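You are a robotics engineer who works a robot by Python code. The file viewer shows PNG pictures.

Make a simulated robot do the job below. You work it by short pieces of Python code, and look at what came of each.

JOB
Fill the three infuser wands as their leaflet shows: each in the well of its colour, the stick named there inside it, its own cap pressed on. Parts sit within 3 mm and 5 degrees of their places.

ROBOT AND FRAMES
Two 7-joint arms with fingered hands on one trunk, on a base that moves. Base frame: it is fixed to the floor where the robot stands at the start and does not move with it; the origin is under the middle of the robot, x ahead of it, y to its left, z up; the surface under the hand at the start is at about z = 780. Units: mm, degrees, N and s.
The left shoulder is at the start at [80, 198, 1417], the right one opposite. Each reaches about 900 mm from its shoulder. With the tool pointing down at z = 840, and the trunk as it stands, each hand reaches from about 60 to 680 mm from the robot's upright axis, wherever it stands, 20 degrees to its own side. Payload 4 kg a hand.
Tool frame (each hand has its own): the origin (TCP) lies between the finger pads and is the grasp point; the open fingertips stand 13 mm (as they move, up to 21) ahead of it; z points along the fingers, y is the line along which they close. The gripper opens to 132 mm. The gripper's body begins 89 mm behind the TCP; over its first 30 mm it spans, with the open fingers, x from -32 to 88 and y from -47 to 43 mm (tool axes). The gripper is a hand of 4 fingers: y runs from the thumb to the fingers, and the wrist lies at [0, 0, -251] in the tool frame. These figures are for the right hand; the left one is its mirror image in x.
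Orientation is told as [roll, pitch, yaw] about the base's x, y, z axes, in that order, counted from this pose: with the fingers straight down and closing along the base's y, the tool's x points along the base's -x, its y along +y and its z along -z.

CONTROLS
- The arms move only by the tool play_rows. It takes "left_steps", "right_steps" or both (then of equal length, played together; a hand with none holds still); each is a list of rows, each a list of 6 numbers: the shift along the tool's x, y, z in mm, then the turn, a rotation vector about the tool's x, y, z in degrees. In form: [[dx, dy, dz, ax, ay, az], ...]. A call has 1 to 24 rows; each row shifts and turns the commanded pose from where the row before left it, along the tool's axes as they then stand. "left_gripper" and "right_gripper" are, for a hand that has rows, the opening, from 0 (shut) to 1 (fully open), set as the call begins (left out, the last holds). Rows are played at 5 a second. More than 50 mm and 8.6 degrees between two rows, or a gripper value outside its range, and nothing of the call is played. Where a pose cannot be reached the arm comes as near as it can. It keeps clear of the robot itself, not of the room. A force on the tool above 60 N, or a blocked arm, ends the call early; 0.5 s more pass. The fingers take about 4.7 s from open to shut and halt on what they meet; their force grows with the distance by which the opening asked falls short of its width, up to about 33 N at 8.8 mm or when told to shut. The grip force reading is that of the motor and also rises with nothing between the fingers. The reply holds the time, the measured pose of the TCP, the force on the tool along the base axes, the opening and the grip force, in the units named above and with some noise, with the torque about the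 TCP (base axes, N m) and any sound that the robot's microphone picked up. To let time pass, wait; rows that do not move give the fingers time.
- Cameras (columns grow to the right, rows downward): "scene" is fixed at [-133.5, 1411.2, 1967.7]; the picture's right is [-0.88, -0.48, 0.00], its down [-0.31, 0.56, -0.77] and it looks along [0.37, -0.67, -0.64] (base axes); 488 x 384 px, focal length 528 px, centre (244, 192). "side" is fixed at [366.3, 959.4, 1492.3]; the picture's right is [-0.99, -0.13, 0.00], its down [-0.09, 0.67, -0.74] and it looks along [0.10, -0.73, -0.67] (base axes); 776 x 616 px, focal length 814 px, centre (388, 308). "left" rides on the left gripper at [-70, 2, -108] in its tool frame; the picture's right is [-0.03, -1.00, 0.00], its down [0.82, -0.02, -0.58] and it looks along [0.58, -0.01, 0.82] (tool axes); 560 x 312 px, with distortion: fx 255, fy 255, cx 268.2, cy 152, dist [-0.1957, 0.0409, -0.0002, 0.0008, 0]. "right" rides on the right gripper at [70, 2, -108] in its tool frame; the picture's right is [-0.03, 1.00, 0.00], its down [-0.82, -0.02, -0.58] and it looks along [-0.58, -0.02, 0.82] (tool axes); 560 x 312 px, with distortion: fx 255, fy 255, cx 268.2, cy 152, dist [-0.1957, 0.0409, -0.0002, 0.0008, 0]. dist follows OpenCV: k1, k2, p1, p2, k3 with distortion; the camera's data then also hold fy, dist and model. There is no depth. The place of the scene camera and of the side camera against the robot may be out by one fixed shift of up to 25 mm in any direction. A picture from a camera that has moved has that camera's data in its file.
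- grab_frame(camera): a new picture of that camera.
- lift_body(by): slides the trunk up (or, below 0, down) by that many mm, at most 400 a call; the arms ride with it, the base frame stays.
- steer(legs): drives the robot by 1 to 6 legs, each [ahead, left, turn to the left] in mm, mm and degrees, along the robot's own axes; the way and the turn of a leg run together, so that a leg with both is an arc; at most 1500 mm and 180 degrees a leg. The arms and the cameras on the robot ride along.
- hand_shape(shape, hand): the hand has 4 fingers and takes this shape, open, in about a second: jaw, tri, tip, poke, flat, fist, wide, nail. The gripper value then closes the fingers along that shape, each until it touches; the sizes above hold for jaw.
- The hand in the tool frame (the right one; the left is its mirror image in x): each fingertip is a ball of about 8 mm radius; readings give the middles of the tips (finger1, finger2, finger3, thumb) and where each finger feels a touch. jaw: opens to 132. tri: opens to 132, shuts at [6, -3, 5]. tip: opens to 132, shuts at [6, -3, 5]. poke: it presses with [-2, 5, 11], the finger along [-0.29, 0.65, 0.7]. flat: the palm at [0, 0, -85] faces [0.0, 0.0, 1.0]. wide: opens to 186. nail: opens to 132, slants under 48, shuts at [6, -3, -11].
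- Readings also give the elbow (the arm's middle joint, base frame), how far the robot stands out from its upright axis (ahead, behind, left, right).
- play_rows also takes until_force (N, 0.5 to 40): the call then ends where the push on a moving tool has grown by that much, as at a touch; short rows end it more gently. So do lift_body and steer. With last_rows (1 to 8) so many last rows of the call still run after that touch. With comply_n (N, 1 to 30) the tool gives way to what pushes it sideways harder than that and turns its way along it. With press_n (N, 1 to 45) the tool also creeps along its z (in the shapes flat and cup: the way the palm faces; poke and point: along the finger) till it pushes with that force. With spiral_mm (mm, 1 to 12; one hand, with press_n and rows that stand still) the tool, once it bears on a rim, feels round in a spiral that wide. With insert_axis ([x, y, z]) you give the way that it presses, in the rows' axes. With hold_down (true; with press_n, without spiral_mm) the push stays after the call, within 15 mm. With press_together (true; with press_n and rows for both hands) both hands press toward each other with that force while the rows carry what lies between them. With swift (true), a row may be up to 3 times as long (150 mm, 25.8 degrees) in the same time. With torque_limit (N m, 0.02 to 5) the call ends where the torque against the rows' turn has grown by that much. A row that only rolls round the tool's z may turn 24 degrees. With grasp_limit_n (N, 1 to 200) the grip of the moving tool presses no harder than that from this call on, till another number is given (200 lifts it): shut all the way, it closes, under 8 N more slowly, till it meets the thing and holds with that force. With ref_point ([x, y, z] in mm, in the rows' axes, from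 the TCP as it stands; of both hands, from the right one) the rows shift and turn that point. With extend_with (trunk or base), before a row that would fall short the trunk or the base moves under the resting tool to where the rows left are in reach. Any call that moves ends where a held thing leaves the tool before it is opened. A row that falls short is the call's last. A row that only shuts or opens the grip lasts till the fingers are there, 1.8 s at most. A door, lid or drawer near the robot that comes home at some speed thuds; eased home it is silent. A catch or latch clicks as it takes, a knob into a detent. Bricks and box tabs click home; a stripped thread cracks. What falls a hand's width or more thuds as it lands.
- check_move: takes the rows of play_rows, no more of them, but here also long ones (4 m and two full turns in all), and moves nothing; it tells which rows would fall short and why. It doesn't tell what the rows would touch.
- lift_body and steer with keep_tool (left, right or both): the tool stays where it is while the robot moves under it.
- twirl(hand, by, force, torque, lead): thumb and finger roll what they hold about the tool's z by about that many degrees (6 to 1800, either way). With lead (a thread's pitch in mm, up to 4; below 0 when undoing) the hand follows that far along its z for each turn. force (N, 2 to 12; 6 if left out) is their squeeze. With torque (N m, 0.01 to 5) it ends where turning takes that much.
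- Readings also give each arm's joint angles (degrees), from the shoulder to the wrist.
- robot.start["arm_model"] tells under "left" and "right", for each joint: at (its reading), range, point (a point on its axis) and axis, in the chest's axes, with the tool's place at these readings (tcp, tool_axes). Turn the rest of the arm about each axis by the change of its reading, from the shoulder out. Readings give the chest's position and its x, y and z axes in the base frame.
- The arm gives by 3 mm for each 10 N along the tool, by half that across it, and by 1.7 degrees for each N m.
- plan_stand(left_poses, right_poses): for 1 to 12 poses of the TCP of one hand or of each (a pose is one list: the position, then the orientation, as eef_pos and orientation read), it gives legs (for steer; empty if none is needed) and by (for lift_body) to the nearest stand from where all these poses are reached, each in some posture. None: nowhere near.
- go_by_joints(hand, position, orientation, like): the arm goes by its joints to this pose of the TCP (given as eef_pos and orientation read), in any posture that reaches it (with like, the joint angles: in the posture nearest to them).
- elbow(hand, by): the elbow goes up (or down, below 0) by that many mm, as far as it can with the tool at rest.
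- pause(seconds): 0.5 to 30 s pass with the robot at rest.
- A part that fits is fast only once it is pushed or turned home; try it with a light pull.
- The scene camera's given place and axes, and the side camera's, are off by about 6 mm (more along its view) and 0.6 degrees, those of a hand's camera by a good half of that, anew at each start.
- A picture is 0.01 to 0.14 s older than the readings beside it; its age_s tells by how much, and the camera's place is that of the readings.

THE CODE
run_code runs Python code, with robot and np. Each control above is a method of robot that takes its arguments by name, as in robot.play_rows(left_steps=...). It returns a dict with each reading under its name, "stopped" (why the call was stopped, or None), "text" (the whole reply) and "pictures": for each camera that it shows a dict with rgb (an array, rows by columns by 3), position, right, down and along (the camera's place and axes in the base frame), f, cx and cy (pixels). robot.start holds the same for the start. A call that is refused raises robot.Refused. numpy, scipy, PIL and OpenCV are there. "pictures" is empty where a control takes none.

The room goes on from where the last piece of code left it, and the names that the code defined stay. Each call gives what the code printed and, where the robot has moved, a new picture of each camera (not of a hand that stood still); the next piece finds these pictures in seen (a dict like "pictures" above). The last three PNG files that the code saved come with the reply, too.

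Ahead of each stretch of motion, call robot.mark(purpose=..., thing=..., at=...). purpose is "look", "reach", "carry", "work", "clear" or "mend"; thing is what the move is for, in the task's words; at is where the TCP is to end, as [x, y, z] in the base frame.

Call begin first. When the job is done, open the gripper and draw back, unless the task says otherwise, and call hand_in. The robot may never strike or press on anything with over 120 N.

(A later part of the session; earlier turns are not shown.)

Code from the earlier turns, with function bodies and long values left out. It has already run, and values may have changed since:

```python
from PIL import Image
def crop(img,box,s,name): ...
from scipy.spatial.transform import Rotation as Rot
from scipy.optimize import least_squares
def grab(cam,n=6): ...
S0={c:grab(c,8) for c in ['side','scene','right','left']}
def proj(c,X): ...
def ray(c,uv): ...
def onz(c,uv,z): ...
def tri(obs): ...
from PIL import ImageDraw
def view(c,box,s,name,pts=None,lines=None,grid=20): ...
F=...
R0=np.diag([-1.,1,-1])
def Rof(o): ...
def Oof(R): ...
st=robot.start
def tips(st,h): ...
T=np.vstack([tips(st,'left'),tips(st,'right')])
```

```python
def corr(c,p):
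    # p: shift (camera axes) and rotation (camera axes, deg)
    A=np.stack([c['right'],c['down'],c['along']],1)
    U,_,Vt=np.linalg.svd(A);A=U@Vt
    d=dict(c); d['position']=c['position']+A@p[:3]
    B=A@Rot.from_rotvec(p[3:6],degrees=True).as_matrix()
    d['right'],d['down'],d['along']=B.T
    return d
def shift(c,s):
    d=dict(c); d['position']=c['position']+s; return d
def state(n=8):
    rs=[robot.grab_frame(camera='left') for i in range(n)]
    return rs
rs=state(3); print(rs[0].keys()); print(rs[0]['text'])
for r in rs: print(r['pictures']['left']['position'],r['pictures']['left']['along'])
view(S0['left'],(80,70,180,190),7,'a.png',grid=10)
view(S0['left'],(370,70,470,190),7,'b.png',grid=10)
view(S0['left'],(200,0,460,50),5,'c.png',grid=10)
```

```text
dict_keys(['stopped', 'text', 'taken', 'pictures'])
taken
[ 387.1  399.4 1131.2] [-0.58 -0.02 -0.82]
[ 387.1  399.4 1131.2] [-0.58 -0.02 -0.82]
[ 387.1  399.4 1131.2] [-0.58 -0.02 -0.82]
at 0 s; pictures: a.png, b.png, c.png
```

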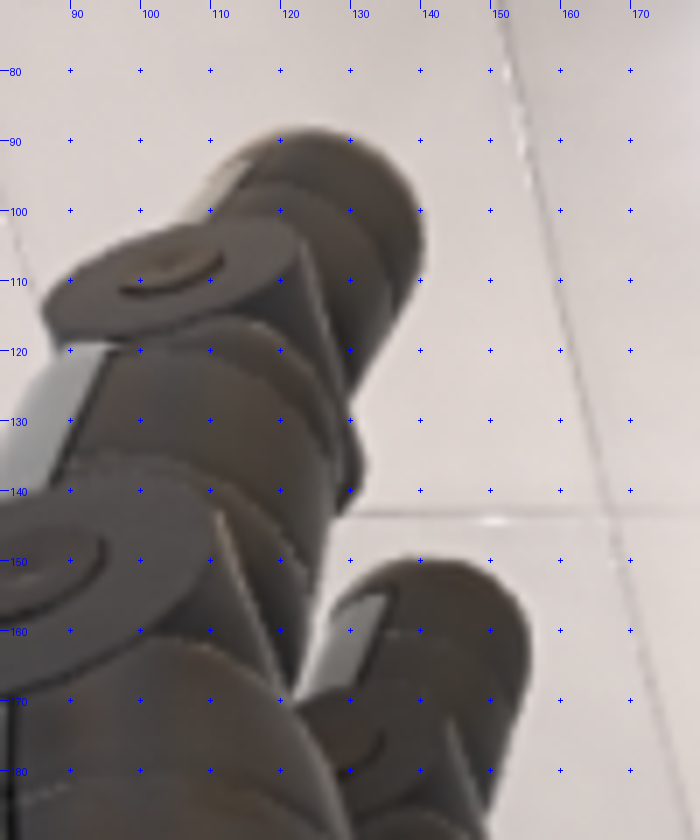

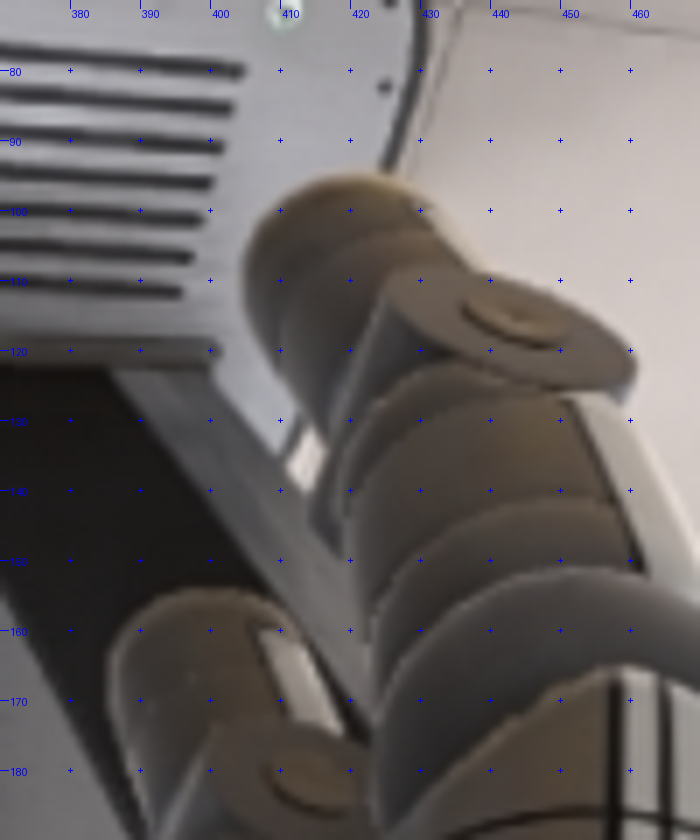

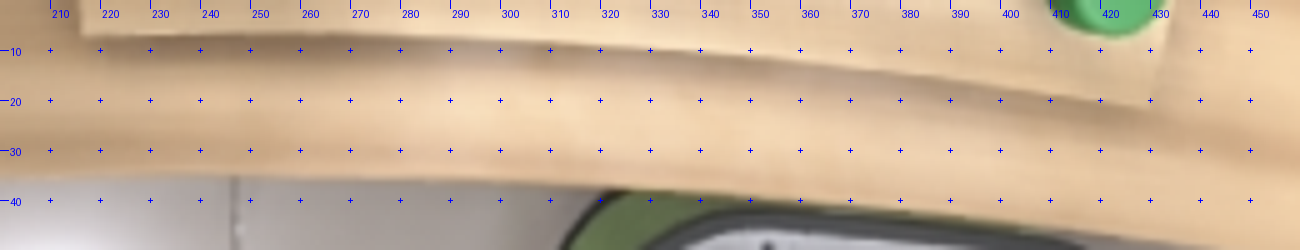

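```python
F['b_nr']['left']=(216.2,7.0); F['b_fr']['left']=(430,21.7)
F['wY']['side']=(236.6,405.6);F['wG']['side']=(222.2,447.4);F['wR']['side']=(206.1,493.8)
F['st_nr']['side']=(243.3,526.8)
F['st_nl']=dict(side=(166.6,517.9),scene=(159.4,245.8))
F['st_fl']=dict(side=(218.1,381.9),scene=(191.2,210.1))
F['st_fr']=dict(side=(284.2,388.1),scene=(211.4,217.5))
F['st_nrb']=dict(side=(248.9,553.5),scene=(181.2,265.3),right=(512.5,117.2))
NOMJ={'right':np.array([[18,74,5],[-18,74,5],[-18,-74,5],[18,-74,5.]])}
NOMJ['left']=NOMJ['right']*[-1,1,1]
TW={h:np.array(st[h+'_eef_pos'])+NOMJ[h]@Rof(st[h+'_orientation']).T for h in NOMJ}
K=[('side',TW['left'][0],(506.5,361.5),1),('side',TW['left'][1],(550.7,365.5),1),('side',TW['left'][2],(547.7,252.7),1),
('side',TW['right'][0],(425.2,136.7),1),('side',TW['right'][1],(392.8,134.8),1),('side',TW['right'][2],(407,73.8),1),('side',TW['right'][3],(436,75.7),1),
('scene',TW['left'][0],(261.7,218.3),1),('scene',TW['left'][1],(274.3,222.9),1),
('left',TW['left'][0],(124.5,104),1.5),('left',TW['left'][1],(141.8,163.3),1.5),('left',TW['left'][2],(399,167.7),1.5),('left',TW['left'][3],(420.7,110.5),1.5),
('right',TW['right'][0],(415,106),1.5),('right',TW['right'][1],(397.7,163),1.5),('right',TW['right'][2],(147.5,166.5),1.5),('right',TW['right'][3],(128,111),1.5)]
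names=list(F); cams=['side','scene','left','right']
def unpack(x):
    C={c:corr(S0[c],x[6*i:6*i+6]) for i,c in enumerate(cams)}
    for c in cams[:2]: C[c]=shift(C[c],x[24:27])
    return C,dict(zip(names,x[27:].reshape(-1,3)))
def res(x):
    C,X=unpack(x); r=[]
    r+=list(x[0:6]/[4,4,7,.4,.4,.4])+list(x[6:12]/[4,4,7,.4,.4,.4])+list(x[12:18]/[2.5,2.5,4,.25,.25,.25])+list(x[18:24]/[2.5,2.5,4,.25,.25,.25])+list(x[24:27]/14)
    for k,o in F.items():
        for c,uv in o.items(): r+=list((proj(C[c],X[k])[0]-uv)/0.5)
    for c,P_,uv,s in K: r+=list((proj(C[c],P_)[0]-uv)/s)
    for g in [['b_nl','b_nr','b_fl','b_fr'],['capY','capR','capG'],['wY','wG','wR','st_nr','st_nl','st_fl','st_fr']]:
        z=np.array([X[k][2] for k in g]); r+=list((z-z.mean())/0.2)
    r+=list((X['st_nr']-X['st_nrb'])[:2]/0.2)
    return np.array(r)
x0=np.r_[np.zeros(27),np.concatenate([tri([(S0[c],uv) for c,uv in F[k].items()])[0] for k in names])]
sol=least_squares(res,x0,loss='soft_l1'); C0,X0=unpack(sol.x)
print(sol.cost); print(sol.x[:24].reshape(4,6),sol.x[24:27])
cov=np.linalg.inv(sol.jac.T@sol.jac); sd=np.sqrt(np.diag(cov))[27:].reshape(-1,3)
for k,s in zip(names,sd): print(k,X0[k],s,np.concatenate([proj(C0[c],X0[k])[0]-uv for c,uv in F[k].items()]))
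for c,P_,uv,s in K: print(c,proj(C0[c],P_)[0]-uv)
B0=sol.x.copy()
```

```text
15.546352854979851
[[ 1.26 -2.02 -6.99 -0.05 -0.07  0.28]
 [-1.26  0.52 14.19  0.06 -0.15  0.28]
 [-2.37 -0.86  4.69  0.04 -0.06  0.11]
 [ 0.4  -0.54  0.48  0.22  0.   -0.18]] [  6.15 -10.55  11.07]
b_nl [530.64 465.11 789.71] [1.23 1.21 1.55] [ 0.    0.19 -0.29 -0.35 -0.33 -0.49]
b_nr [362.27 463.88 789.7 ] [0.85 0.96 1.55] [ 0.12  0.16 -0.02 -0.12  0.12 -0.14]
b_fl [531.35 186.21 789.64] [1.12 1.07 1.55] [ 0.17 -0.32  0.29  0.23]
b_fr [362.9  185.49 789.68] [0.94 1.44 1.56] [-0.11  0.1   0.08 -0.43 -0.04  0.11]
capY [503.15 218.57 812.29] [0.97 0.89 1.21] [-0.03 -0.04 -0.03 -0.05 -0.07  0.18]
capR [441.78 213.08 812.28] [1.01 0.89 1.2 ] [-0.4  -0.15  0.09 -0.43]
capG [393.6  214.27 812.29] [0.89 0.88 1.2 ] [-0.22  0.09 -0.02 -0.34 -0.19 -0.32]
stY [496.49 275.47 862.58] [0.94 0.88 1.15] [ 0.28  0.07  0.22  0.25 -0.04  0.64]
stR [447.63 274.63 869.86] [0.76 0.86 1.05] [-0.08 -0.02  0.01 -0.09]
stG [397.71 274.43 876.52] [0.72 0.85 0.99] [ 0.24 -0.09 -0.03  0.19 -0.14  0.34]
wY [613.15 393.99 831.2 ] [1.44 1.41 1.63] [-0.02 -0.    0.06  0.04]
wG [612.74 451.63 831.21] [1.42 1.28 1.62] [ 0.11  0.11  0.05  0.03 -0.12  0.23]
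wR [612.77 509.32 831.2 ] [1.49 1.33 1.62] [-0.    0.02  0.02 -0.07 -0.   -0.01]
st_nr [566.76 541.19 831.19] [1.37 1.34 1.62] [-0.26  0.01  0.06  0.31  0.6  -0.27]
st_nl [642.46 540.95 831.2 ] [1.73 1.44 1.63] [ 0.1   0.07 -0.26 -0.51]
st_fl [643.18 362.5  831.2 ] [1.55 1.48 1.63] [-0.08 -0.03  0.23  0.2 ]
st_fr [567.21 362.31 831.2 ] [1.25 1.42 1.63] [-0.07 -0.07  0.14  0.34]
st_nrb [566.76 541.23 783.72] [1.38 1.35 2.02] [ 0.07 -0.09  0.16 -0.26 -0.37  0.11]
side [ 0.31 -0.6 ]
side [-0.32 -0.75]
side [0.04 1.3 ]
side [-0.46 -0.28]
side [ 0.14 -0.42]
side [0.73 0.54]
side [0.2  0.25]
scene [-0.    0.65]
scene [-0.4   0.47]
left [-0.26  0.82]
left [-0.27 -0.64]
left [ 0.43 -0.73]
left [-0.71  0.4 ]
right [-0.2   0.61]
right [ 0.04 -0.48]
right [-0.41 -0.35]
right [0.51 0.49]
at 0 s; pictures: none, as the robot has not moved
```

```python
from scipy.ndimage import map_coordinates, gaussian_filter1d
def samp(c,uv):
    uv=np.array(uv); img=c.setdefault('_f',c['rgb'].astype(float))
    return np.stack([map_coordinates(img[...,k],[uv[...,1]-.5,uv[...,0]-.5],order=1,mode='nearest') for k in range(3)],-1)
def snap(c,uv,w=2.5,closed=False,thr=6):
    uv=np.array(uv)
    t=(np.roll(uv,-1,0)-np.roll(uv,1,0)) if closed else np.gradient(uv,axis=0)
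    t/=np.linalg.norm(t,axis=1)[:,None]; n=np.stack([-t[:,1],t[:,0]],1)
    s=np.arange(-w-2,w+2.01,.1)
    pr=samp(c,uv[:,None]+s[None,:,None]*n[:,None])
    g=np.linalg.norm(gaussian_filter1d(pr,6,axis=1,order=1),axis=2)*10
    g[:,np.abs(s)>w]=0
    i=g.argmax(1); ok=(g.max(1)>thr)&(np.abs(s[i])<w-.15)
    return (uv+s[i][:,None]*n)[ok]
def rays(c,uvs): return np.array([ray(c,u) for u in uvs])
def basis(a):
    a=np.array(a,float);a/=np.linalg.norm(a)
    u=np.cross([0,1,0],a) if abs(a[1])<.9 else np.cross([0,0,1],a); u/=np.linalg.norm(u)
    return a,u,np.cross(a,u)
def circle(C,a,r,n=48,t0=0,t1=360):
    a,u,v=basis(a); t=np.radians(np.linspace(t0,t1,n))
    return np.array(C)+r*(np.cos(t)[:,None]*u+np.sin(t)[:,None]*v)
def sil(c,A,B,r,n=12):
    A=np.array(A,float);B=np.array(B,float);a=(B-A)/np.linalg.norm(B-A)
    d=c['position']-A; d-=a*(d@a); D=np.linalg.norm(d); d/=D; e=np.cross(a,d)
    cs=r/D; sn=np.sqrt(1-cs*cs); s=np.linspace(0,1,n)[:,None]
    return [A+(B-A)*s+r*(cs*d+k*sn*e) for k in (1,-1)]
def cyl_lines(c,A,B,r):
    a=np.array(B,float)-A
    return [proj(c,L) for L in sil(c,A,B,r)+[circle(A,a,r),circle(B,a,r)]]
def linedist(c,D,A,a):
    n=np.cross(D,a); n/=np.linalg.norm(n,axis=1)[:,None]
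    return np.abs(n@(np.array(A)-c['position']))
cs,cr=C0['side'],C0['right']
for k in ['wY','wG','wR']:
    for r0 in (12.5,20):
        p=snap(cs,proj(cs,circle(X0[k],[0,0,1],r0))[:-1],1.3,True)
        Q=np.array([onz(cs,u,X0[k][2]) for u in p])[:,:2]
        s=least_squares(lambda x:np.linalg.norm(Q-x[:2],axis=1)-x[2],np.r_[X0[k][:2],r0],loss='soft_l1',f_scale=.2); print(k,len(p),s.x)
W0={}
for k,a,b in [('R',(389,391),(445.7,54)),('Y',(383,423.7),(473.5,56.3)),('G',(377,460.5),(499,59))]:
    X,e=tri([(cs,a),(cr,b)]); x=np.r_[X[1:],11.5]
    for it in range(3):
        obs=[]
        for c in (cs,cr):
            for L in sil(c,[X[0]+3,*x[:2]],[X[0]+45,*x[:2]],x[2],20):
                obs.append((c,rays(c,snap(c,proj(c,L),2))))
        x=least_squares(lambda x:np.concatenate([linedist(c,D,[0,*x[:2]],[1,0,0])-x[2] for c,D in obs]),x,loss='soft_l1',f_scale=.2).x
    print(k,X,x); W0[k]=x
for k,us in [('R',[(346.2,387.5),(388.6,391),(446.7,395.5)]),('Y',[(338.5,420),(382.8,423.7),(443,429.5)]),('G',[(330.3,456),(376.5,460.5),(439.7,466)])]:
    print(k,[onz(cs,u,W0[k][1]+dz) for u,dz in zip(us,(9,9,5))])
for c,box,s,nm in [(cs,(290,300,490,520),6,'a.png'),(cr,(330,0,560,180),6,'b.png')]:
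    L=[]
    for k,x in W0.items(): L+=cyl_lines(c,[391,*x[:2]],[503,*x[:2]],x[2])
    for k in ['capY','capR','capG']: L+=cyl_lines(c,X0[k],X0[k]-[0,0,13],13)+cyl_lines(c,X0[k]-[0,0,13],X0[k]-[0,0,22.6],10)
    for k in ['stY','stR','stG']: L+=cyl_lines(c,X0[k],np.r_[X0[k][:2],815],5)+cyl_lines(c,np.r_[X0[k][:2],815],np.r_[X0[k][:2],789.7],12)
    view(c,box,s,nm,lines=L)
```

```text
wY 47 [612.88 394.    12.35]
wY 47 [612.94 393.71  19.6 ]
wG 47 [612.66 451.63  12.26]
wG 47 [612.87 451.51  19.65]
wR 43 [612.52 509.38  12.31]
wR 47 [612.72 509.22  19.63]
R [454.72 329.07 805.5 ] [329.42 805.46  12.04]
Y [454.31 378.92 806.54] [379.55 806.25  11.73]
G [454.25 429.16 806.17] [429.24 805.68  12.01]
R [array([501.7 , 338.07, 814.46]), array([452.86, 337.31, 814.46]), array([386.78, 332.3 , 810.46])]
Y [array([501.99, 387.08, 815.25]), array([452.95, 386.16, 815.25]), array([387.04, 382.72, 811.25])]
G [array([502.21, 436.01, 814.68]), array([452.97, 435.68, 814.68]), array([386.62, 431.42, 810.68])]
at 0 s; pictures: a.png, b.png
```

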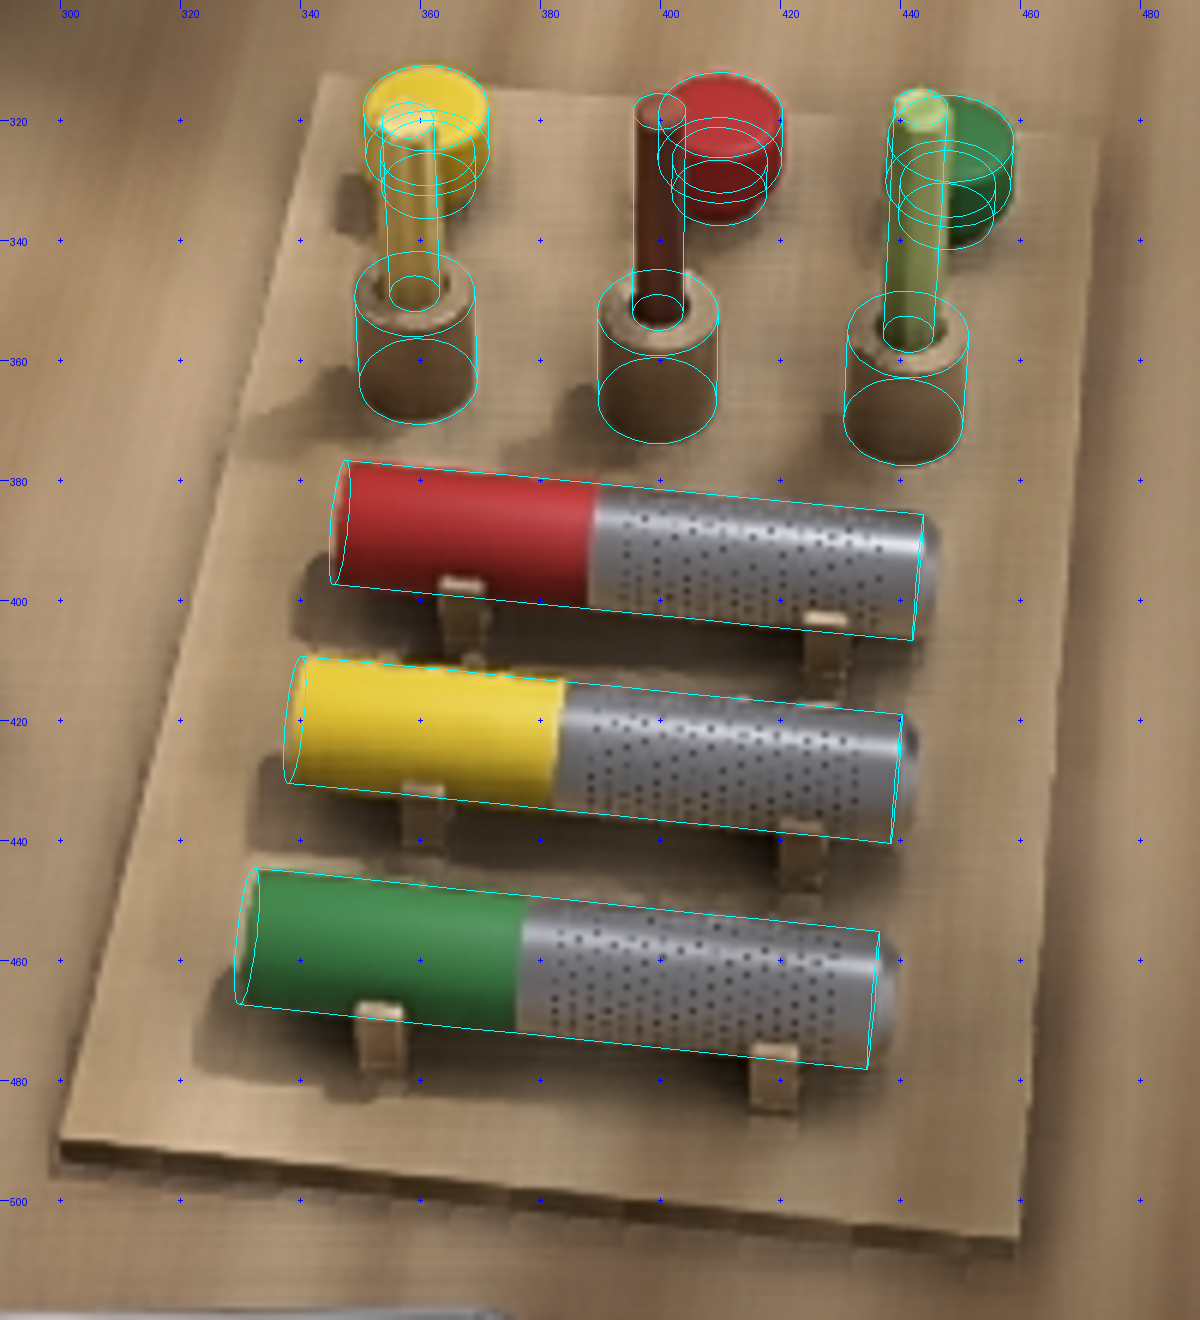

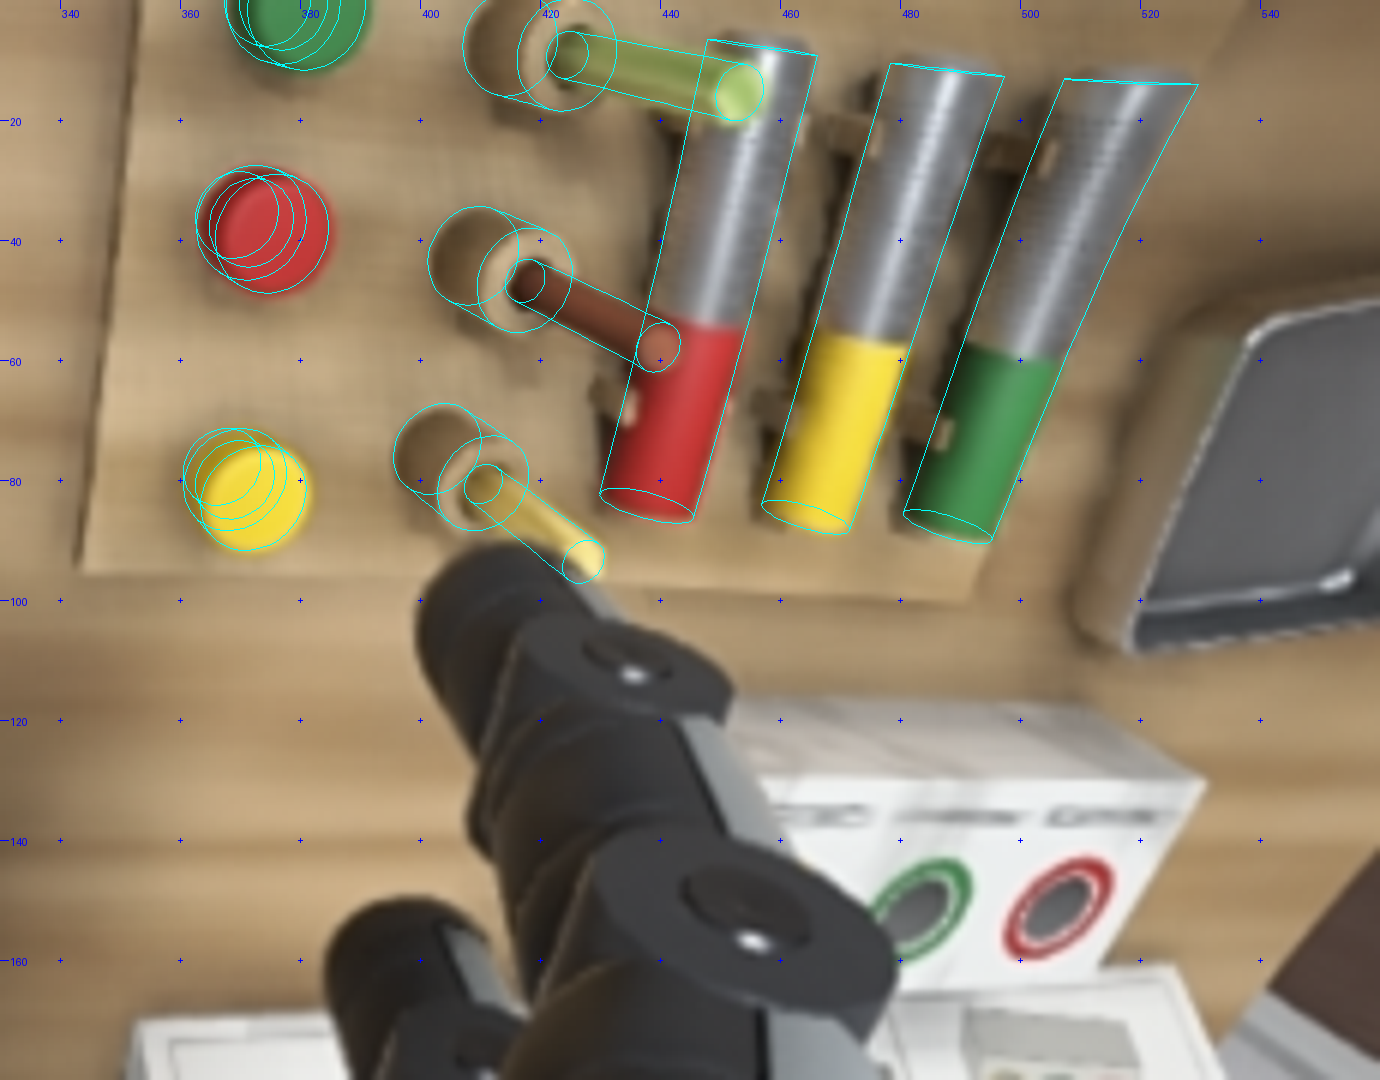

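```python
AM=robot.start['arm_model']
def fk(q,h='left',allp=False):
    m=AM[h]; R=np.eye(3); t=np.zeros(3); pts=[]
    for i in range(7):
        p=np.array(m['point'][i]); a=np.array(m['axis'][i]); a=a/np.linalg.norm(a)
        pts.append(R@p+t)
        Ri=Rot.from_rotvec(a*np.radians(q[i]-m['at'][i])).as_matrix()
        t=R@(p-Ri@p)+t; R=R@Ri
    out=(R@np.array(m['tcp'])+t, R@np.array(m['tool_axes']).T)
    return out+(np.array(pts),) if allp else out
def ik(p,R,q0,chest,h='left',w=0.02):
    rg=np.array(AM[h]['range']); q0=np.clip(q0,rg[:,0]+.01,rg[:,1]-.01)
    def f(q):
        a,B=fk(q,h); return np.r_[a+chest-p,3*Rot.from_matrix(B@R.T).as_rotvec(degrees=True),w*(q-q0)]
    s=least_squares(f,q0,bounds=(rg[:,0],rg[:,1])); return s.x,np.linalg.norm(s.fun[:6])
def interp(p0,Ra,p1,Rb,n):
    rv=Rot.from_matrix(Ra.T@Rb).as_rotvec()
    return [(np.array(p0)+(np.array(p1)-p0)*s,Ra@Rot.from_rotvec(rv*s).as_matrix()) for s in np.arange(1,n+1)/n]
print(Rof([0,5,0])[:,2],Rof([0,-85,0]))
for dy in (120,220):
  for yaw in (-35,0,35):
    chest=np.array([2.6,1.3+dy,1416.8]); q=np.array(st['left_joint angles'])
    way=[([317,398,1023],Rof([0,0,0])),([479,379,806],Rof([0,5,0])),([479,379,880],Rof([0,5,0])),([613,452,940],Rof([0,-85,yaw])),([613,452,883],Rof([0,-85,yaw]))]
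    print('dy',dy,'yaw',yaw)
    for (a,A),(b,B),n in zip(way[:-1],way[1:],(4,1,12,1)):
        for j,(p,R) in enumerate(interp(np.array(a,float),A,b,B,n)):
            q,e=ik(p,R,q,chest)
            if j==n-1 or (n==12 and j%2): print('  ',q.round(0),round(e,1))
```

```text
[-0.09  0.   -1.  ] [[-0.09  0.    1.  ]
 [ 0.    1.    0.  ]
 [-1.    0.   -0.09]]
dy 120 yaw -35
   [ 12.  26. -12.  84. 107. 164. 172.] 103.7
   [ 12.  25. -12.  92. 107. 164. 172.] 57.4
   [ 16.  24. -12.  97. 117. 161. 172.] 69.7
   [ 30.  20. -12.  96. 164. 126. 172.] 74.3
   [ 29.  22. -12.  96. 164. 125. 172.] 76.3
   [ 28.  24. -12.  97. 164. 124. 172.] 100.7
   [ 27.  26. -12.  97. 164. 122. 172.] 136.2
   [ 26.  28. -12.  98. 164. 120. 172.] 176.3
   [ 24.  27. -12.  91. 164. 112. 172.] 191.2
dy 120 yaw 0
   [ 12.  26. -12.  84. 107. 164. 172.] 103.7
   [ 12.  25. -12.  92. 107. 164. 172.] 57.4
   [ 14.  24. -12.  99. 110. 164. 172.] 78.8
   [ 21.  23. -12. 102. 131. 151. 172.] 106.5
   [ 30.  19. -12. 102. 164. 123. 172.] 118.5
   [ 30.  20. -12. 103. 164. 121. 172.] 139.7
   [ 29.  22. -12. 104. 164. 118. 172.] 168.2
   [ 27.  23. -12. 105. 164. 115. 172.] 201.0
   [ 26.  23. -12.  98. 164. 108. 172.] 216.2
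dy 120 yaw 35
   [ 12.  26. -12.  84. 107. 164. 172.] 103.7
   [ 12.  25. -12.  92. 107. 164. 172.] 57.4
   [ 13.  24. -12. 100. 107. 164. 172.] 88.0
   [ 14.  24. -12. 105. 107. 164. 172.] 122.3
   [ 15.  25. -12. 109. 106. 164. 172.] 158.7
   [ 16.  26. -12. 113. 106. 164. 172.] 196.8
   [ 17.  27. -12. 115. 105. 164. 172.] 236.0
   [ 17.  29. -12. 118. 105. 164. 172.] 276.1
   [ 19.  28. -12. 112. 107. 164. 172.] 303.4
dy 220 yaw -35
   [  2.  25. -12.  84. 110. 164. 172.] 122.3
   [  1.  24. -12.  92. 109. 164. 172.] 88.4
   [  4.  24. -12.  99. 114. 164. 172.] 88.9
   [  9.  24. -12. 102. 125. 159. 172.] 104.1
   [ 19.  20. -12.  99. 164. 128. 172.] 102.7
   [ 19.  21. -12. 101. 164. 125. 172.] 116.5
   [ 18.  23. -12. 102. 164. 123. 172.] 143.1
   [ 17.  24. -12. 103. 164. 120. 172.] 177.0
   [ 15.  24. -12.  96. 164. 113. 172.] 192.3
dy 220 yaw 0
   [  2.  25. -12.  84. 110. 164. 172.] 122.3
   [  1.  24. -12.  92. 109. 164. 172.] 88.4
   [  3.  23. -12. 100. 111. 164. 172.] 101.1
   [  5.  23. -12. 105. 113. 164. 172.] 122.5
   [  8.  24. -12. 109. 115. 164. 172.] 149.9
   [ 20.  18. -12. 107. 164. 122. 172.] 163.6
   [ 20.  19. -12. 108. 164. 119. 172.] 186.2
   [ 18.  20. -12. 110. 164. 114. 172.] 213.4
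   [ 17.  19. -12. 102. 164. 108. 172.] 228.2
dy 220 yaw 35
   [  2.  25. -12.  84. 110. 164. 172.] 122.3
   [  1.  24. -12.  92. 109. 164. 172.] 88.4
   [  2.  23. -12. 101. 107. 164. 172.] 112.8
   [  3.  23. -12. 107. 105. 164. 172.] 141.9
   [  3.  23. -12. 111. 103. 164. 172.] 174.3
   [  3.  24. -12. 115. 101. 164. 172.] 209.0
   [  3.  26. -12. 118.  99. 164. 172.] 245.4
   [  4.  27. -12. 121.  97. 164. 172.] 283.2
   [  6.  26. -12. 115. 101. 164. 172.] 309.9
at 0 s; pictures: none, as the robot has not moved
```

```python
def ikfree(p,R,q0,chest,h,q3=None):
    def f(q):
        a,B=fk(q,h); return np.r_[a+chest-p,3*Rot.from_matrix(B@R.T).as_rotvec(degrees=True),(q[2]-q3)*.05]
    rg=np.array(AM[h]['range']); rg[4:]=[-1000,1000]
    s=least_squares(f,q0,bounds=(rg[:,0],rg[:,1])); q=s.x.copy(); q[4:]=(q[4:]+180)%360-180
    return q,np.linalg.norm(s.fun[:6])
def sols(p,R,chest,h,q3=30):
    out=[]
    for w in [(100,120,100),(-100,-120,-100),(100,120,-100),(-100,-120,100),(-80,60,0),(80,-60,0)]:
        q,e=ikfree(np.array(p,float),R,np.r_[0,10,30,60,w],chest,h,q3)
        if e<1 and not any(np.abs(q-o).max()<5 for o in out): out.append(q)
    return sorted(out,key=lambda q:-q[5])
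for h,dy in [('left',0),('left',220),('right',450)]:
    chest=np.array([2.6,1.3+dy,1416.8-(100 if dy!=220 else 0)])
    print(h,dy)
    for p,o in [([479,379,806],[0,5,0]),([520,379,880],[0,-25,0]),([560,400,920],[0,-55,0]),([613,452,883],[0,-85,0]),([613,452,883],[0,-85,35]),([613,452,883],[0,-85,-35]),([447,275,870],[0,0,90]),([613,452,930],[0,0,90])]:
        print('  ',p,o,[q.round(0) for q in sols(p,Rof(o),chest,h)])
```

```text
left 0
   [479, 379, 806] [0, 5, 0] [array([  23.,    7.,   30.,   63.,  130.,  132., -162.]), array([  23.,    7.,   30.,   63.,   46., -132.,  115.])]
   [520, 379, 880] [0, -25, 0] [array([  29.,   -5.,   30.,   90.,  155.,  113., -153.]), array([  29.,   -5.,   30.,   90.,   49., -113.,  101.])]
   [560, 400, 920] [0, -55, 0] [array([  37.,  -14.,   30.,   92., -168.,   75., -150.]), array([ 37., -14.,  30.,  92.,  54., -75.,  72.])]
   [613, 452, 883] [0, -85, 0] [array([ 42.,  -4.,  30.,  50., -95.,  49., 152.]), array([ 42.,  -4.,  30.,  50., 111., -49.,  -3.])]
   [613, 452, 883] [0, -85, 35] [array([ 19., -11.,  30.,  59.,  62.,  20.,  20.]), array([  19.,  -11.,   30.,   59., -108.,  -20., -149.])]
   [613, 452, 883] [0, -85, -35] []
   [447, 275, 870] [0, 0, 90] [array([ 12.,  -5.,  30.,  93., 108., 162., -84.]), array([  12.,   -5.,   30.,   93.,   72., -162., -120.])]
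   [613, 452, 930] [0, 0, 90] [array([ 26.,  42.,  30.,  26., 138., 121., -67.]), array([  26.,   42.,   30.,   26.,   42., -121., -164.])]
left 220
   [479, 379, 806] [0, 5, 0] [array([  -5.,    1.,   30.,   52.,  146.,  108., -119.]), array([  -5.,    1.,   30.,   52.,   35., -108.,  130.])]
   [520, 379, 880] [0, -25, 0] [array([  -7.,  -16.,   30.,   84.,  152.,   87., -108.]), array([ -7., -16.,  30.,  84.,  22., -87., 122.])]
   [560, 400, 920] [0, -55, 0] [array([ -4., -27.,  30.,  87., 164.,  40., -94.]), array([ -4., -27.,  30.,  87.,   5., -40., 107.])]
   [613, 452, 883] [0, -85, 0] [array([  7., -12.,  30.,  38., -23.,  34.,  93.]), array([  7., -12.,  30.,  38., 175., -34., -70.])]
   [613, 452, 883] [0, -85, 35] [array([-19.,   5.,  30.,  14.,  49.,  70.,  26.]), array([ -19.,    5.,   30.,   14.,  -93.,  -70., -115.])]
   [613, 452, 883] [0, -85, -35] [array([ 29.,  20.,  20.,   3., -97.,  81., 108.]), array([ 29.,  20.,  20.,   3., 130., -81., -26.])]
   [447, 275, 870] [0, 0, 90] [array([-21.,  -6.,  30.,  74., 138., 122., -21.]), array([ -21.,   -6.,   30.,   74.,   42., -122., -117.])]
   [613, 452, 930] [0, 0, 90] [array([  4.,  24.,  30.,  40., 142., 115., -42.]), array([   4.,   24.,   30.,   40.,   38., -115., -145.])]
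right 450
   [479, 379, 806] [0, 5, 0] [array([-17.,   3.,  30.,  68., 131., 136.,  56.]), array([ -17.,    3.,   30.,   68.,   52., -136.,  -22.])]
   [520, 379, 880] [0, -25, 0] [array([-21.,  -9.,  30.,  95., 134., 113.,  72.]), array([ -21.,   -9.,   30.,   95.,   28., -113.,  -34.])]
   [560, 400, 920] [0, -55, 0] [array([-28., -19.,  30.,  98., 134.,  71., 102.]), array([-28., -19.,  30.,  98.,  -7., -71., -39.])]
   [613, 452, 883] [0, -85, 0] [array([ -35.,  -11.,   30.,   59.,   71.,   41., -177.]), array([-35., -11.,  30.,  59., -88., -41.,  25.])]
   [613, 452, 883] [0, -85, 35] [array([-10., -14.,  30.,  62., -85.,  30., -24.]), array([-10., -14.,  30.,  62., 111., -30., 171.])]
   [613, 452, 883] [0, -85, -35] [array([ -46.,   29.,   26.,    2.,   60.,   96., -176.]), array([-46.,  29.,  26.,   2., -61., -96.,  62.])]
   [447, 275, 870] [0, 0, 90] [array([ -4.,  -7.,  30.,  94., 106., 163., -70.]), array([  -4.,   -7.,   30.,   94.,   74., -163., -103.])]
   [613, 452, 930] [0, 0, 90] [array([-21.,  35.,  30.,  39., 132., 131., -27.]), array([ -21.,   35.,   30.,   39.,   48., -131., -112.])]
at 0 s; pictures: none, as the robot has not moved
```

```python
X,e=tri([(C0['side'],(580,531)),(C0['scene'],(343,326)),(C0['left'],(345,66))]); print(X,e)
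for u in [(533,430),(537,500),(524,450),(521,490)]: print(onz(C0['side'],u,X[2]-10))
print('edge',onz(C0['side'],(495,560),783),onz(C0['side'],(500,220),783),onz(C0['scene'],(222,341),783),onz(C0['scene'],(58,263),783))
print('leaflet',tri([(C0['side'],(224,325)),(C0['scene'],(204.2,193.5))]),tri([(C0['side'],(56.5,144)),(C0['scene'],(160,119.5))]))
chest=np.array([2.6,471,1337.])
for yw,yl in [(429,452),(379,394),(329,509)]:
    q=np.array(st['right_joint angles'])
    way=[([453,545,960],Rof([0,0,0])),([470,470,930],Rof([0,0,90])),([487,yw,900],Rof([0,-5,180])),([479,yw,806],Rof([0,-5,180])),([479,yw,880],Rof([0,-5,180])),([613,yl,940],Rof([0,85,180])),([613,yl,883],Rof([0,85,180]))]
    print(yw,way[3][1][:,2],way[-1][1][:,2],way[-1][1][:,0])
    for (a,A),(b,B),n in zip(way[:-1],way[1:],(8,8,2,2,12,2)):
        for j,(p,R) in enumerate(interp(np.array(a,float),A,b,B,n)):
            q,e=ik(p,R,q,chest,'right')
            if j==n-1 or (n==12 and j%2): print('  ',q.round(0),round(e,1),(fk(q,'right',True)[2][[3,5]]+chest).round(0).ravel())
```

```text
[143.44 126.6  256.12] [array([0.11, 0.18]), array([ 0.18, -0.16]), array([-0.12, -0.21])]
[223.8  -99.33 246.12]
[216.84  64.04 246.12]
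[241.12 -47.57 246.12]
[246.03  45.79 246.12]
edge [323.73 517.23 783.  ] [334.59 -50.7  783.  ] [324.15 712.03 783.  ] [900.56 711.77 783.  ]
leaflet (array([679.77, 230.3 , 789.98]), [array([-0.01,  0.19]), array([ 0.02, -0.07])]) (array([ 823.59,  242.55, 1053.62]), [array([-0.73, -0.71]), array([0.17, 0.27])])
429 [-0.09  0.   -1.  ] [ 1.   -0.   -0.09] [ 0.09 -0.    1.  ]
   [-27.  -7.  63.  54. 123. 144. -30.] 0.0 [ 204.  335. 1107.  470.  470. 1181.]
   [ -20.   -6.   72.   34.  133.  132. -118.] 0.0 [ 221.  323. 1134.  509.  429. 1150.]
   [ -20.   -4.   57.   36.  144.  115. -108.] 0.0 [ 216.  322. 1097.  501.  429. 1056.]
   [ -20.   -8.   71.   35.  136.  128. -115.] 0.0 [ 213.  322. 1125.  501.  429. 1130.]
   [ -23.  -18.   71.   50.  138.  115. -105.] 0.0 [ 177.  313. 1105.  458.  433. 1137.]
   [-26. -25.  68.  62. 139.  98. -95.] 0.0 [ 144.  303. 1086.  417.  437. 1128.]
   [-29. -29.  62.  70. 137.  80. -82.] 0.0 [ 117.  292. 1069.  384.  441. 1102.]
   [-31. -29.  54.  73. 131.  62. -66.] 0.0 [ 101.  284. 1053.  362.  444. 1064.]
   [-33. -24.  43.  74. 115.  46. -44.] 0.0 [  97.  282. 1036.  355.  448. 1016.]
   [-33. -13.  26.  74.  84.  38. -11.] 0.0 [ 108.  289. 1017.  363.  452.  962.]
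   [-33.  -6.  16.  67.  69.  38.   7.] 0.0 [ 119.  297. 1010.  363.  452.  905.]
379 [-0.09  0.   -1.  ] [ 1.   -0.   -0.09] [ 0.09 -0.    1.  ]
   [-27.  -7.  63.  54. 123. 144. -30.] 0.0 [ 204.  335. 1107.  470.  470. 1181.]
   [ -14.  -11.   76.   35.  133.  132. -124.] 0.0 [ 211.  305. 1134.  509.  379. 1150.]
   [ -14.   -9.   61.   37.  143.  115. -114.] 0.0 [ 206.  304. 1097.  501.  379. 1056.]
   [ -14.  -13.   75.   36.  135.  129. -122.] 0.0 [ 203.  303. 1125.  501.  379. 1130.]
   [ -16.  -23.   74.   52.  139.  114. -112.] 0.0 [ 164.  296. 1105.  458.  382. 1137.]
   [ -18.  -30.   70.   65.  143.   97. -101.] 0.0 [ 129.  288. 1086.  417.  384. 1128.]
   [-21. -34.  64.  73. 144.  77. -90.] 0.0 [  99.  279. 1070.  384.  387. 1102.]
   [-23. -35.  56.  77. 140.  56. -75.] 0.0 [  79.  271. 1055.  362.  389. 1064.]
   [-24. -30.  44.  79. 126.  38. -52.] 0.0 [  74.  269. 1037.  355.  391. 1016.]
   [-23. -16.  21.  82.  90.  27. -12.] 0.0 [  84.  274. 1012.  363.  394.  962.]
   [-23.  -8.   9.  77.  68.  28.  11.] 0.0 [  96.  279. 1004.  363.  394.  905.]
329 [-0.09  0.   -1.  ] [ 1.   -0.   -0.09] [ 0.09 -0.    1.  ]
   [-27.  -7.  63.  54. 123. 144. -30.] 0.0 [ 204.  335. 1107.  470.  470. 1181.]
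   [  -8.  -15.   79.   35.  132.  132. -131.] 0.0 [ 205.  289. 1135.  509.  329. 1150.]
   [  -8.  -12.   64.   37.  142.  115. -121.] 0.0 [ 199.  288. 1098.  501.  329. 1056.]
   [  -8.  -16.   78.   36.  135.  128. -128.] 0.0 [ 196.  288. 1126.  501.  329. 1130.]
   [ -13.  -25.   76.   52.  140.  114. -115.] 0.0 [ 160.  290. 1106.  458.  359. 1137.]
   [ -19.  -30.   71.   64.  143.   97. -101.] 0.0 [ 130.  289. 1088.  417.  389. 1128.]
   [-26. -32.  64.  70. 140.  79. -85.] 0.0 [ 109.  286. 1072.  384.  419. 1102.]
   [-32. -29.  55.  72. 130.  62. -65.] 0.0 [ 102.  286. 1056.  362.  449. 1064.]
   [-37. -21.  43.  70. 110.  50. -41.] 0.0 [ 110.  294. 1039.  355.  479. 1016.]
   [-40.  -8.  27.  65.  80.  46. -10.] 0.0 [ 132.  315. 1024.  363.  509.  962.]
   [-40.  -0.  17.  58.  67.  47.   5.] 0.0 [ 144.  326. 1019.  363.  509.  905.]
at 0 s; pictures: none, as the robot has not moved
```

```python
robot.mark(purpose='reach',thing='green infuser wand',at=[453,545,960])
r=robot.steer(legs=[[0,470,0]]); print(r['text'])
if not r['stopped']:
    r=robot.lift_body(by=-80); print(r['text'])
```

```text
time_s: 3.7
left_eef_pos: [311.5, 872.5, 1022.9]
left_orientation: [-0.3, 0.1, 0.4]
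left_wrist_force: [-0.1, -1.0, -0.5]
left_torque: [-0.03, -0.05, 0.02]
left_grip_width: 132.0
left_finger_force: 0.0
left_shape: jaw
left_fingertips: [[-17.9, 74.3, 4.6], [18.2, 73.7, 5.2], [18.4, -73.1, 5.1], [-17.9, -73.8, 4.4]]
left_joint angles: [40.3, -38.1, 72.5, 83.1, 107.8, 161.8, 157.4]
left_elbow: [91.1, 681.6, 1164.3]
right_eef_pos: [451.3, 551.4, 1041.0]
right_orientation: [-0.3, 0.1, 0.6]
right_wrist_force: [0.7, 0.1, -0.3]
right_torque: [0.0, 0.01, -0.02]
right_grip_width: 131.7
right_finger_force: 0.1
right_shape: jaw
right_fingertips: [[17.6, 73.6, 4.7], [-17.7, 74.0, 5.0], [-18.7, -74.4, 5.1], [17.6, -74.9, 4.8]]
right_joint angles: [-36.2, 5.7, 48.8, 63.6, 105.7, 164.0, 51.9]
right_elbow: [221.1, 376.3, 1182.9]
trunk travel left (down, up): [-826.0, 14.0]
robot x, y, heading: [-2.5, 468.1, 0.6]
stands out: [513.0, 275.0, 482.0, 290.0]
chest position: [0.4, 473.7, 1415.2]
chest axes: [[1.0, 0.0084, -0.0016], [-0.0084, 1.0, -0.002], [0.0016, 0.002, 1.0]]
time_s: 5.2
left_eef_pos: [311.8, 870.8, 943.0]
left_orientation: [-0.2, 0.1, 0.4]
left_wrist_force: [0.0, 1.0, 0.0]
left_torque: [0.02, -0.02, -0.04]
left_grip_width: 132.0
left_finger_force: 0.1
left_shape: jaw
left_fingertips: [[-17.9, 74.3, 4.6], [18.2, 73.7, 5.2], [18.4, -73.1, 5.1], [-17.9, -73.8, 4.4]]
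left_joint angles: [40.4, -37.1, 70.6, 84.1, 107.3, 162.4, 156.9]
left_elbow: [93.0, 679.4, 1085.9]
right_eef_pos: [450.5, 549.8, 960.8]
right_orientation: [-0.2, 0.1, 0.6]
right_wrist_force: [0.3, 0.3, 0.2]
right_torque: [0.01, -0.01, -0.01]
right_grip_width: 131.7
right_finger_force: 0.1
right_shape: jaw
right_fingertips: [[17.6, 73.6, 4.7], [-17.7, 74.0, 5.0], [-18.7, -74.4, 5.1], [17.6, -74.9, 4.8]]
right_joint angles: [-36.3, 6.4, 46.6, 65.3, 104.7, 164.9, 51.1]
right_elbow: [219.9, 378.5, 1100.5]
trunk travel left (down, up): [-746.0, 94.0]
robot x, y, heading: [-2.5, 468.1, 0.6]
stands out: [513.0, 275.0, 481.0, 291.0]
chest position: [0.5, 471.5, 1338.7]
chest axes: [[1.0, 0.0083, -0.0015], [-0.0083, 1.0, -0.0011], [0.0015, 0.0011, 1.0]]
at 5 s; pictures: scene, right, left, side
```

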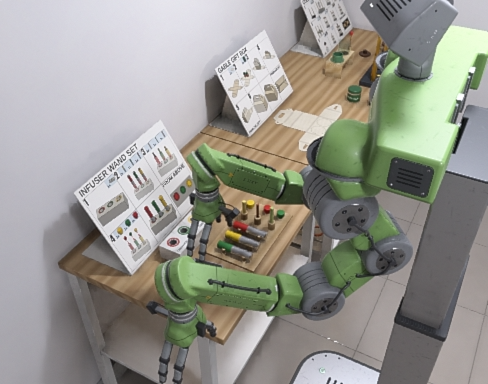

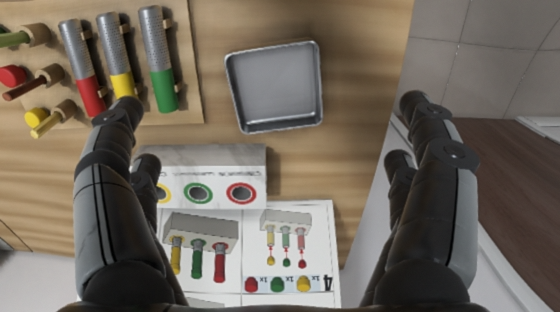

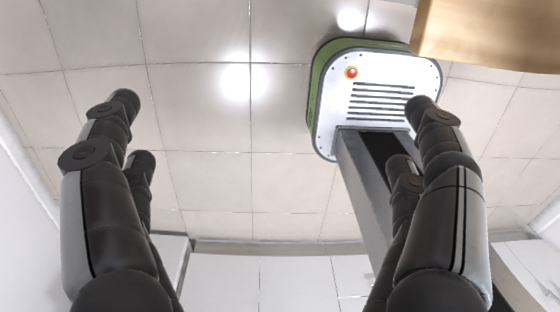

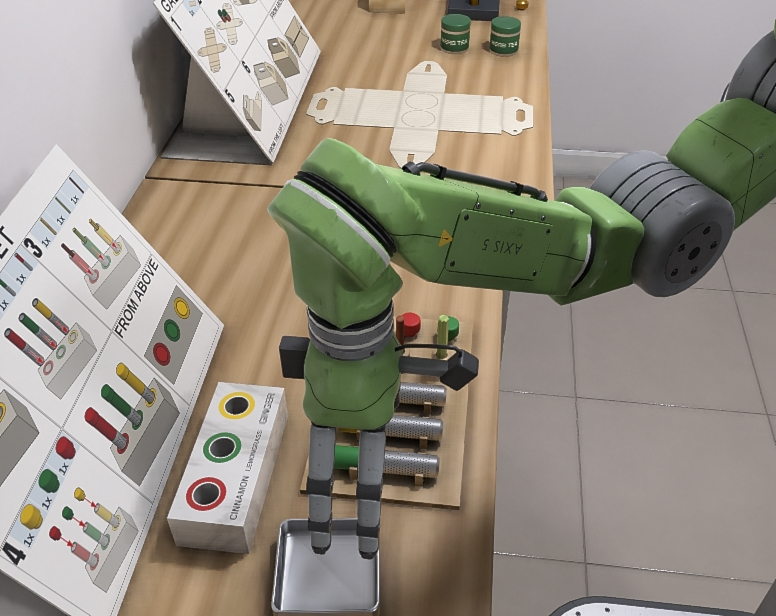

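```python
st1=r
S1={c:grab(c,6) for c in ['side','right']}
c=corr(S1['right'],B0[18:24])
def scene_lines(c):
    L=[]
    for k,x in W0.items(): L+=cyl_lines(c,[390,*x[:2]],[502,*x[:2]],12)
    for k in ['wY','wG','wR']: L+=[proj(c,circle(X0[k],[0,0,1],rr)) for rr in (12.3,19.6)]
    L+=[proj(c,np.concatenate([np.linspace(X0[a],X0[b],10) for a,b in zip(g,g[1:]+g[:1])])) for g in (['b_nl','b_nr','b_fr','b_fl'],['st_nl','st_nr','st_fr','st_fl'])]
    return L
view(c,(0,0,220,150),6,'a.png',lines=scene_lines(c),grid=10)
view(c,(140,130,350,312),6,'b.png',lines=scene_lines(c),grid=10)
view(C0['side'],(290,400,400,570),6,'c.png',pts=proj(C0['side'],tips(st1,'right')),grid=10)
cs1=dict(C0['side']);cs1['rgb']=S1['side']['rgb'];cs1.pop('_f',None)
view(cs1,(290,400,400,570),6,'c.png',pts=proj(cs1,tips(st1,'right')),grid=10)
```

```text
at 5 s; pictures: a.png, b.png, c.png
```

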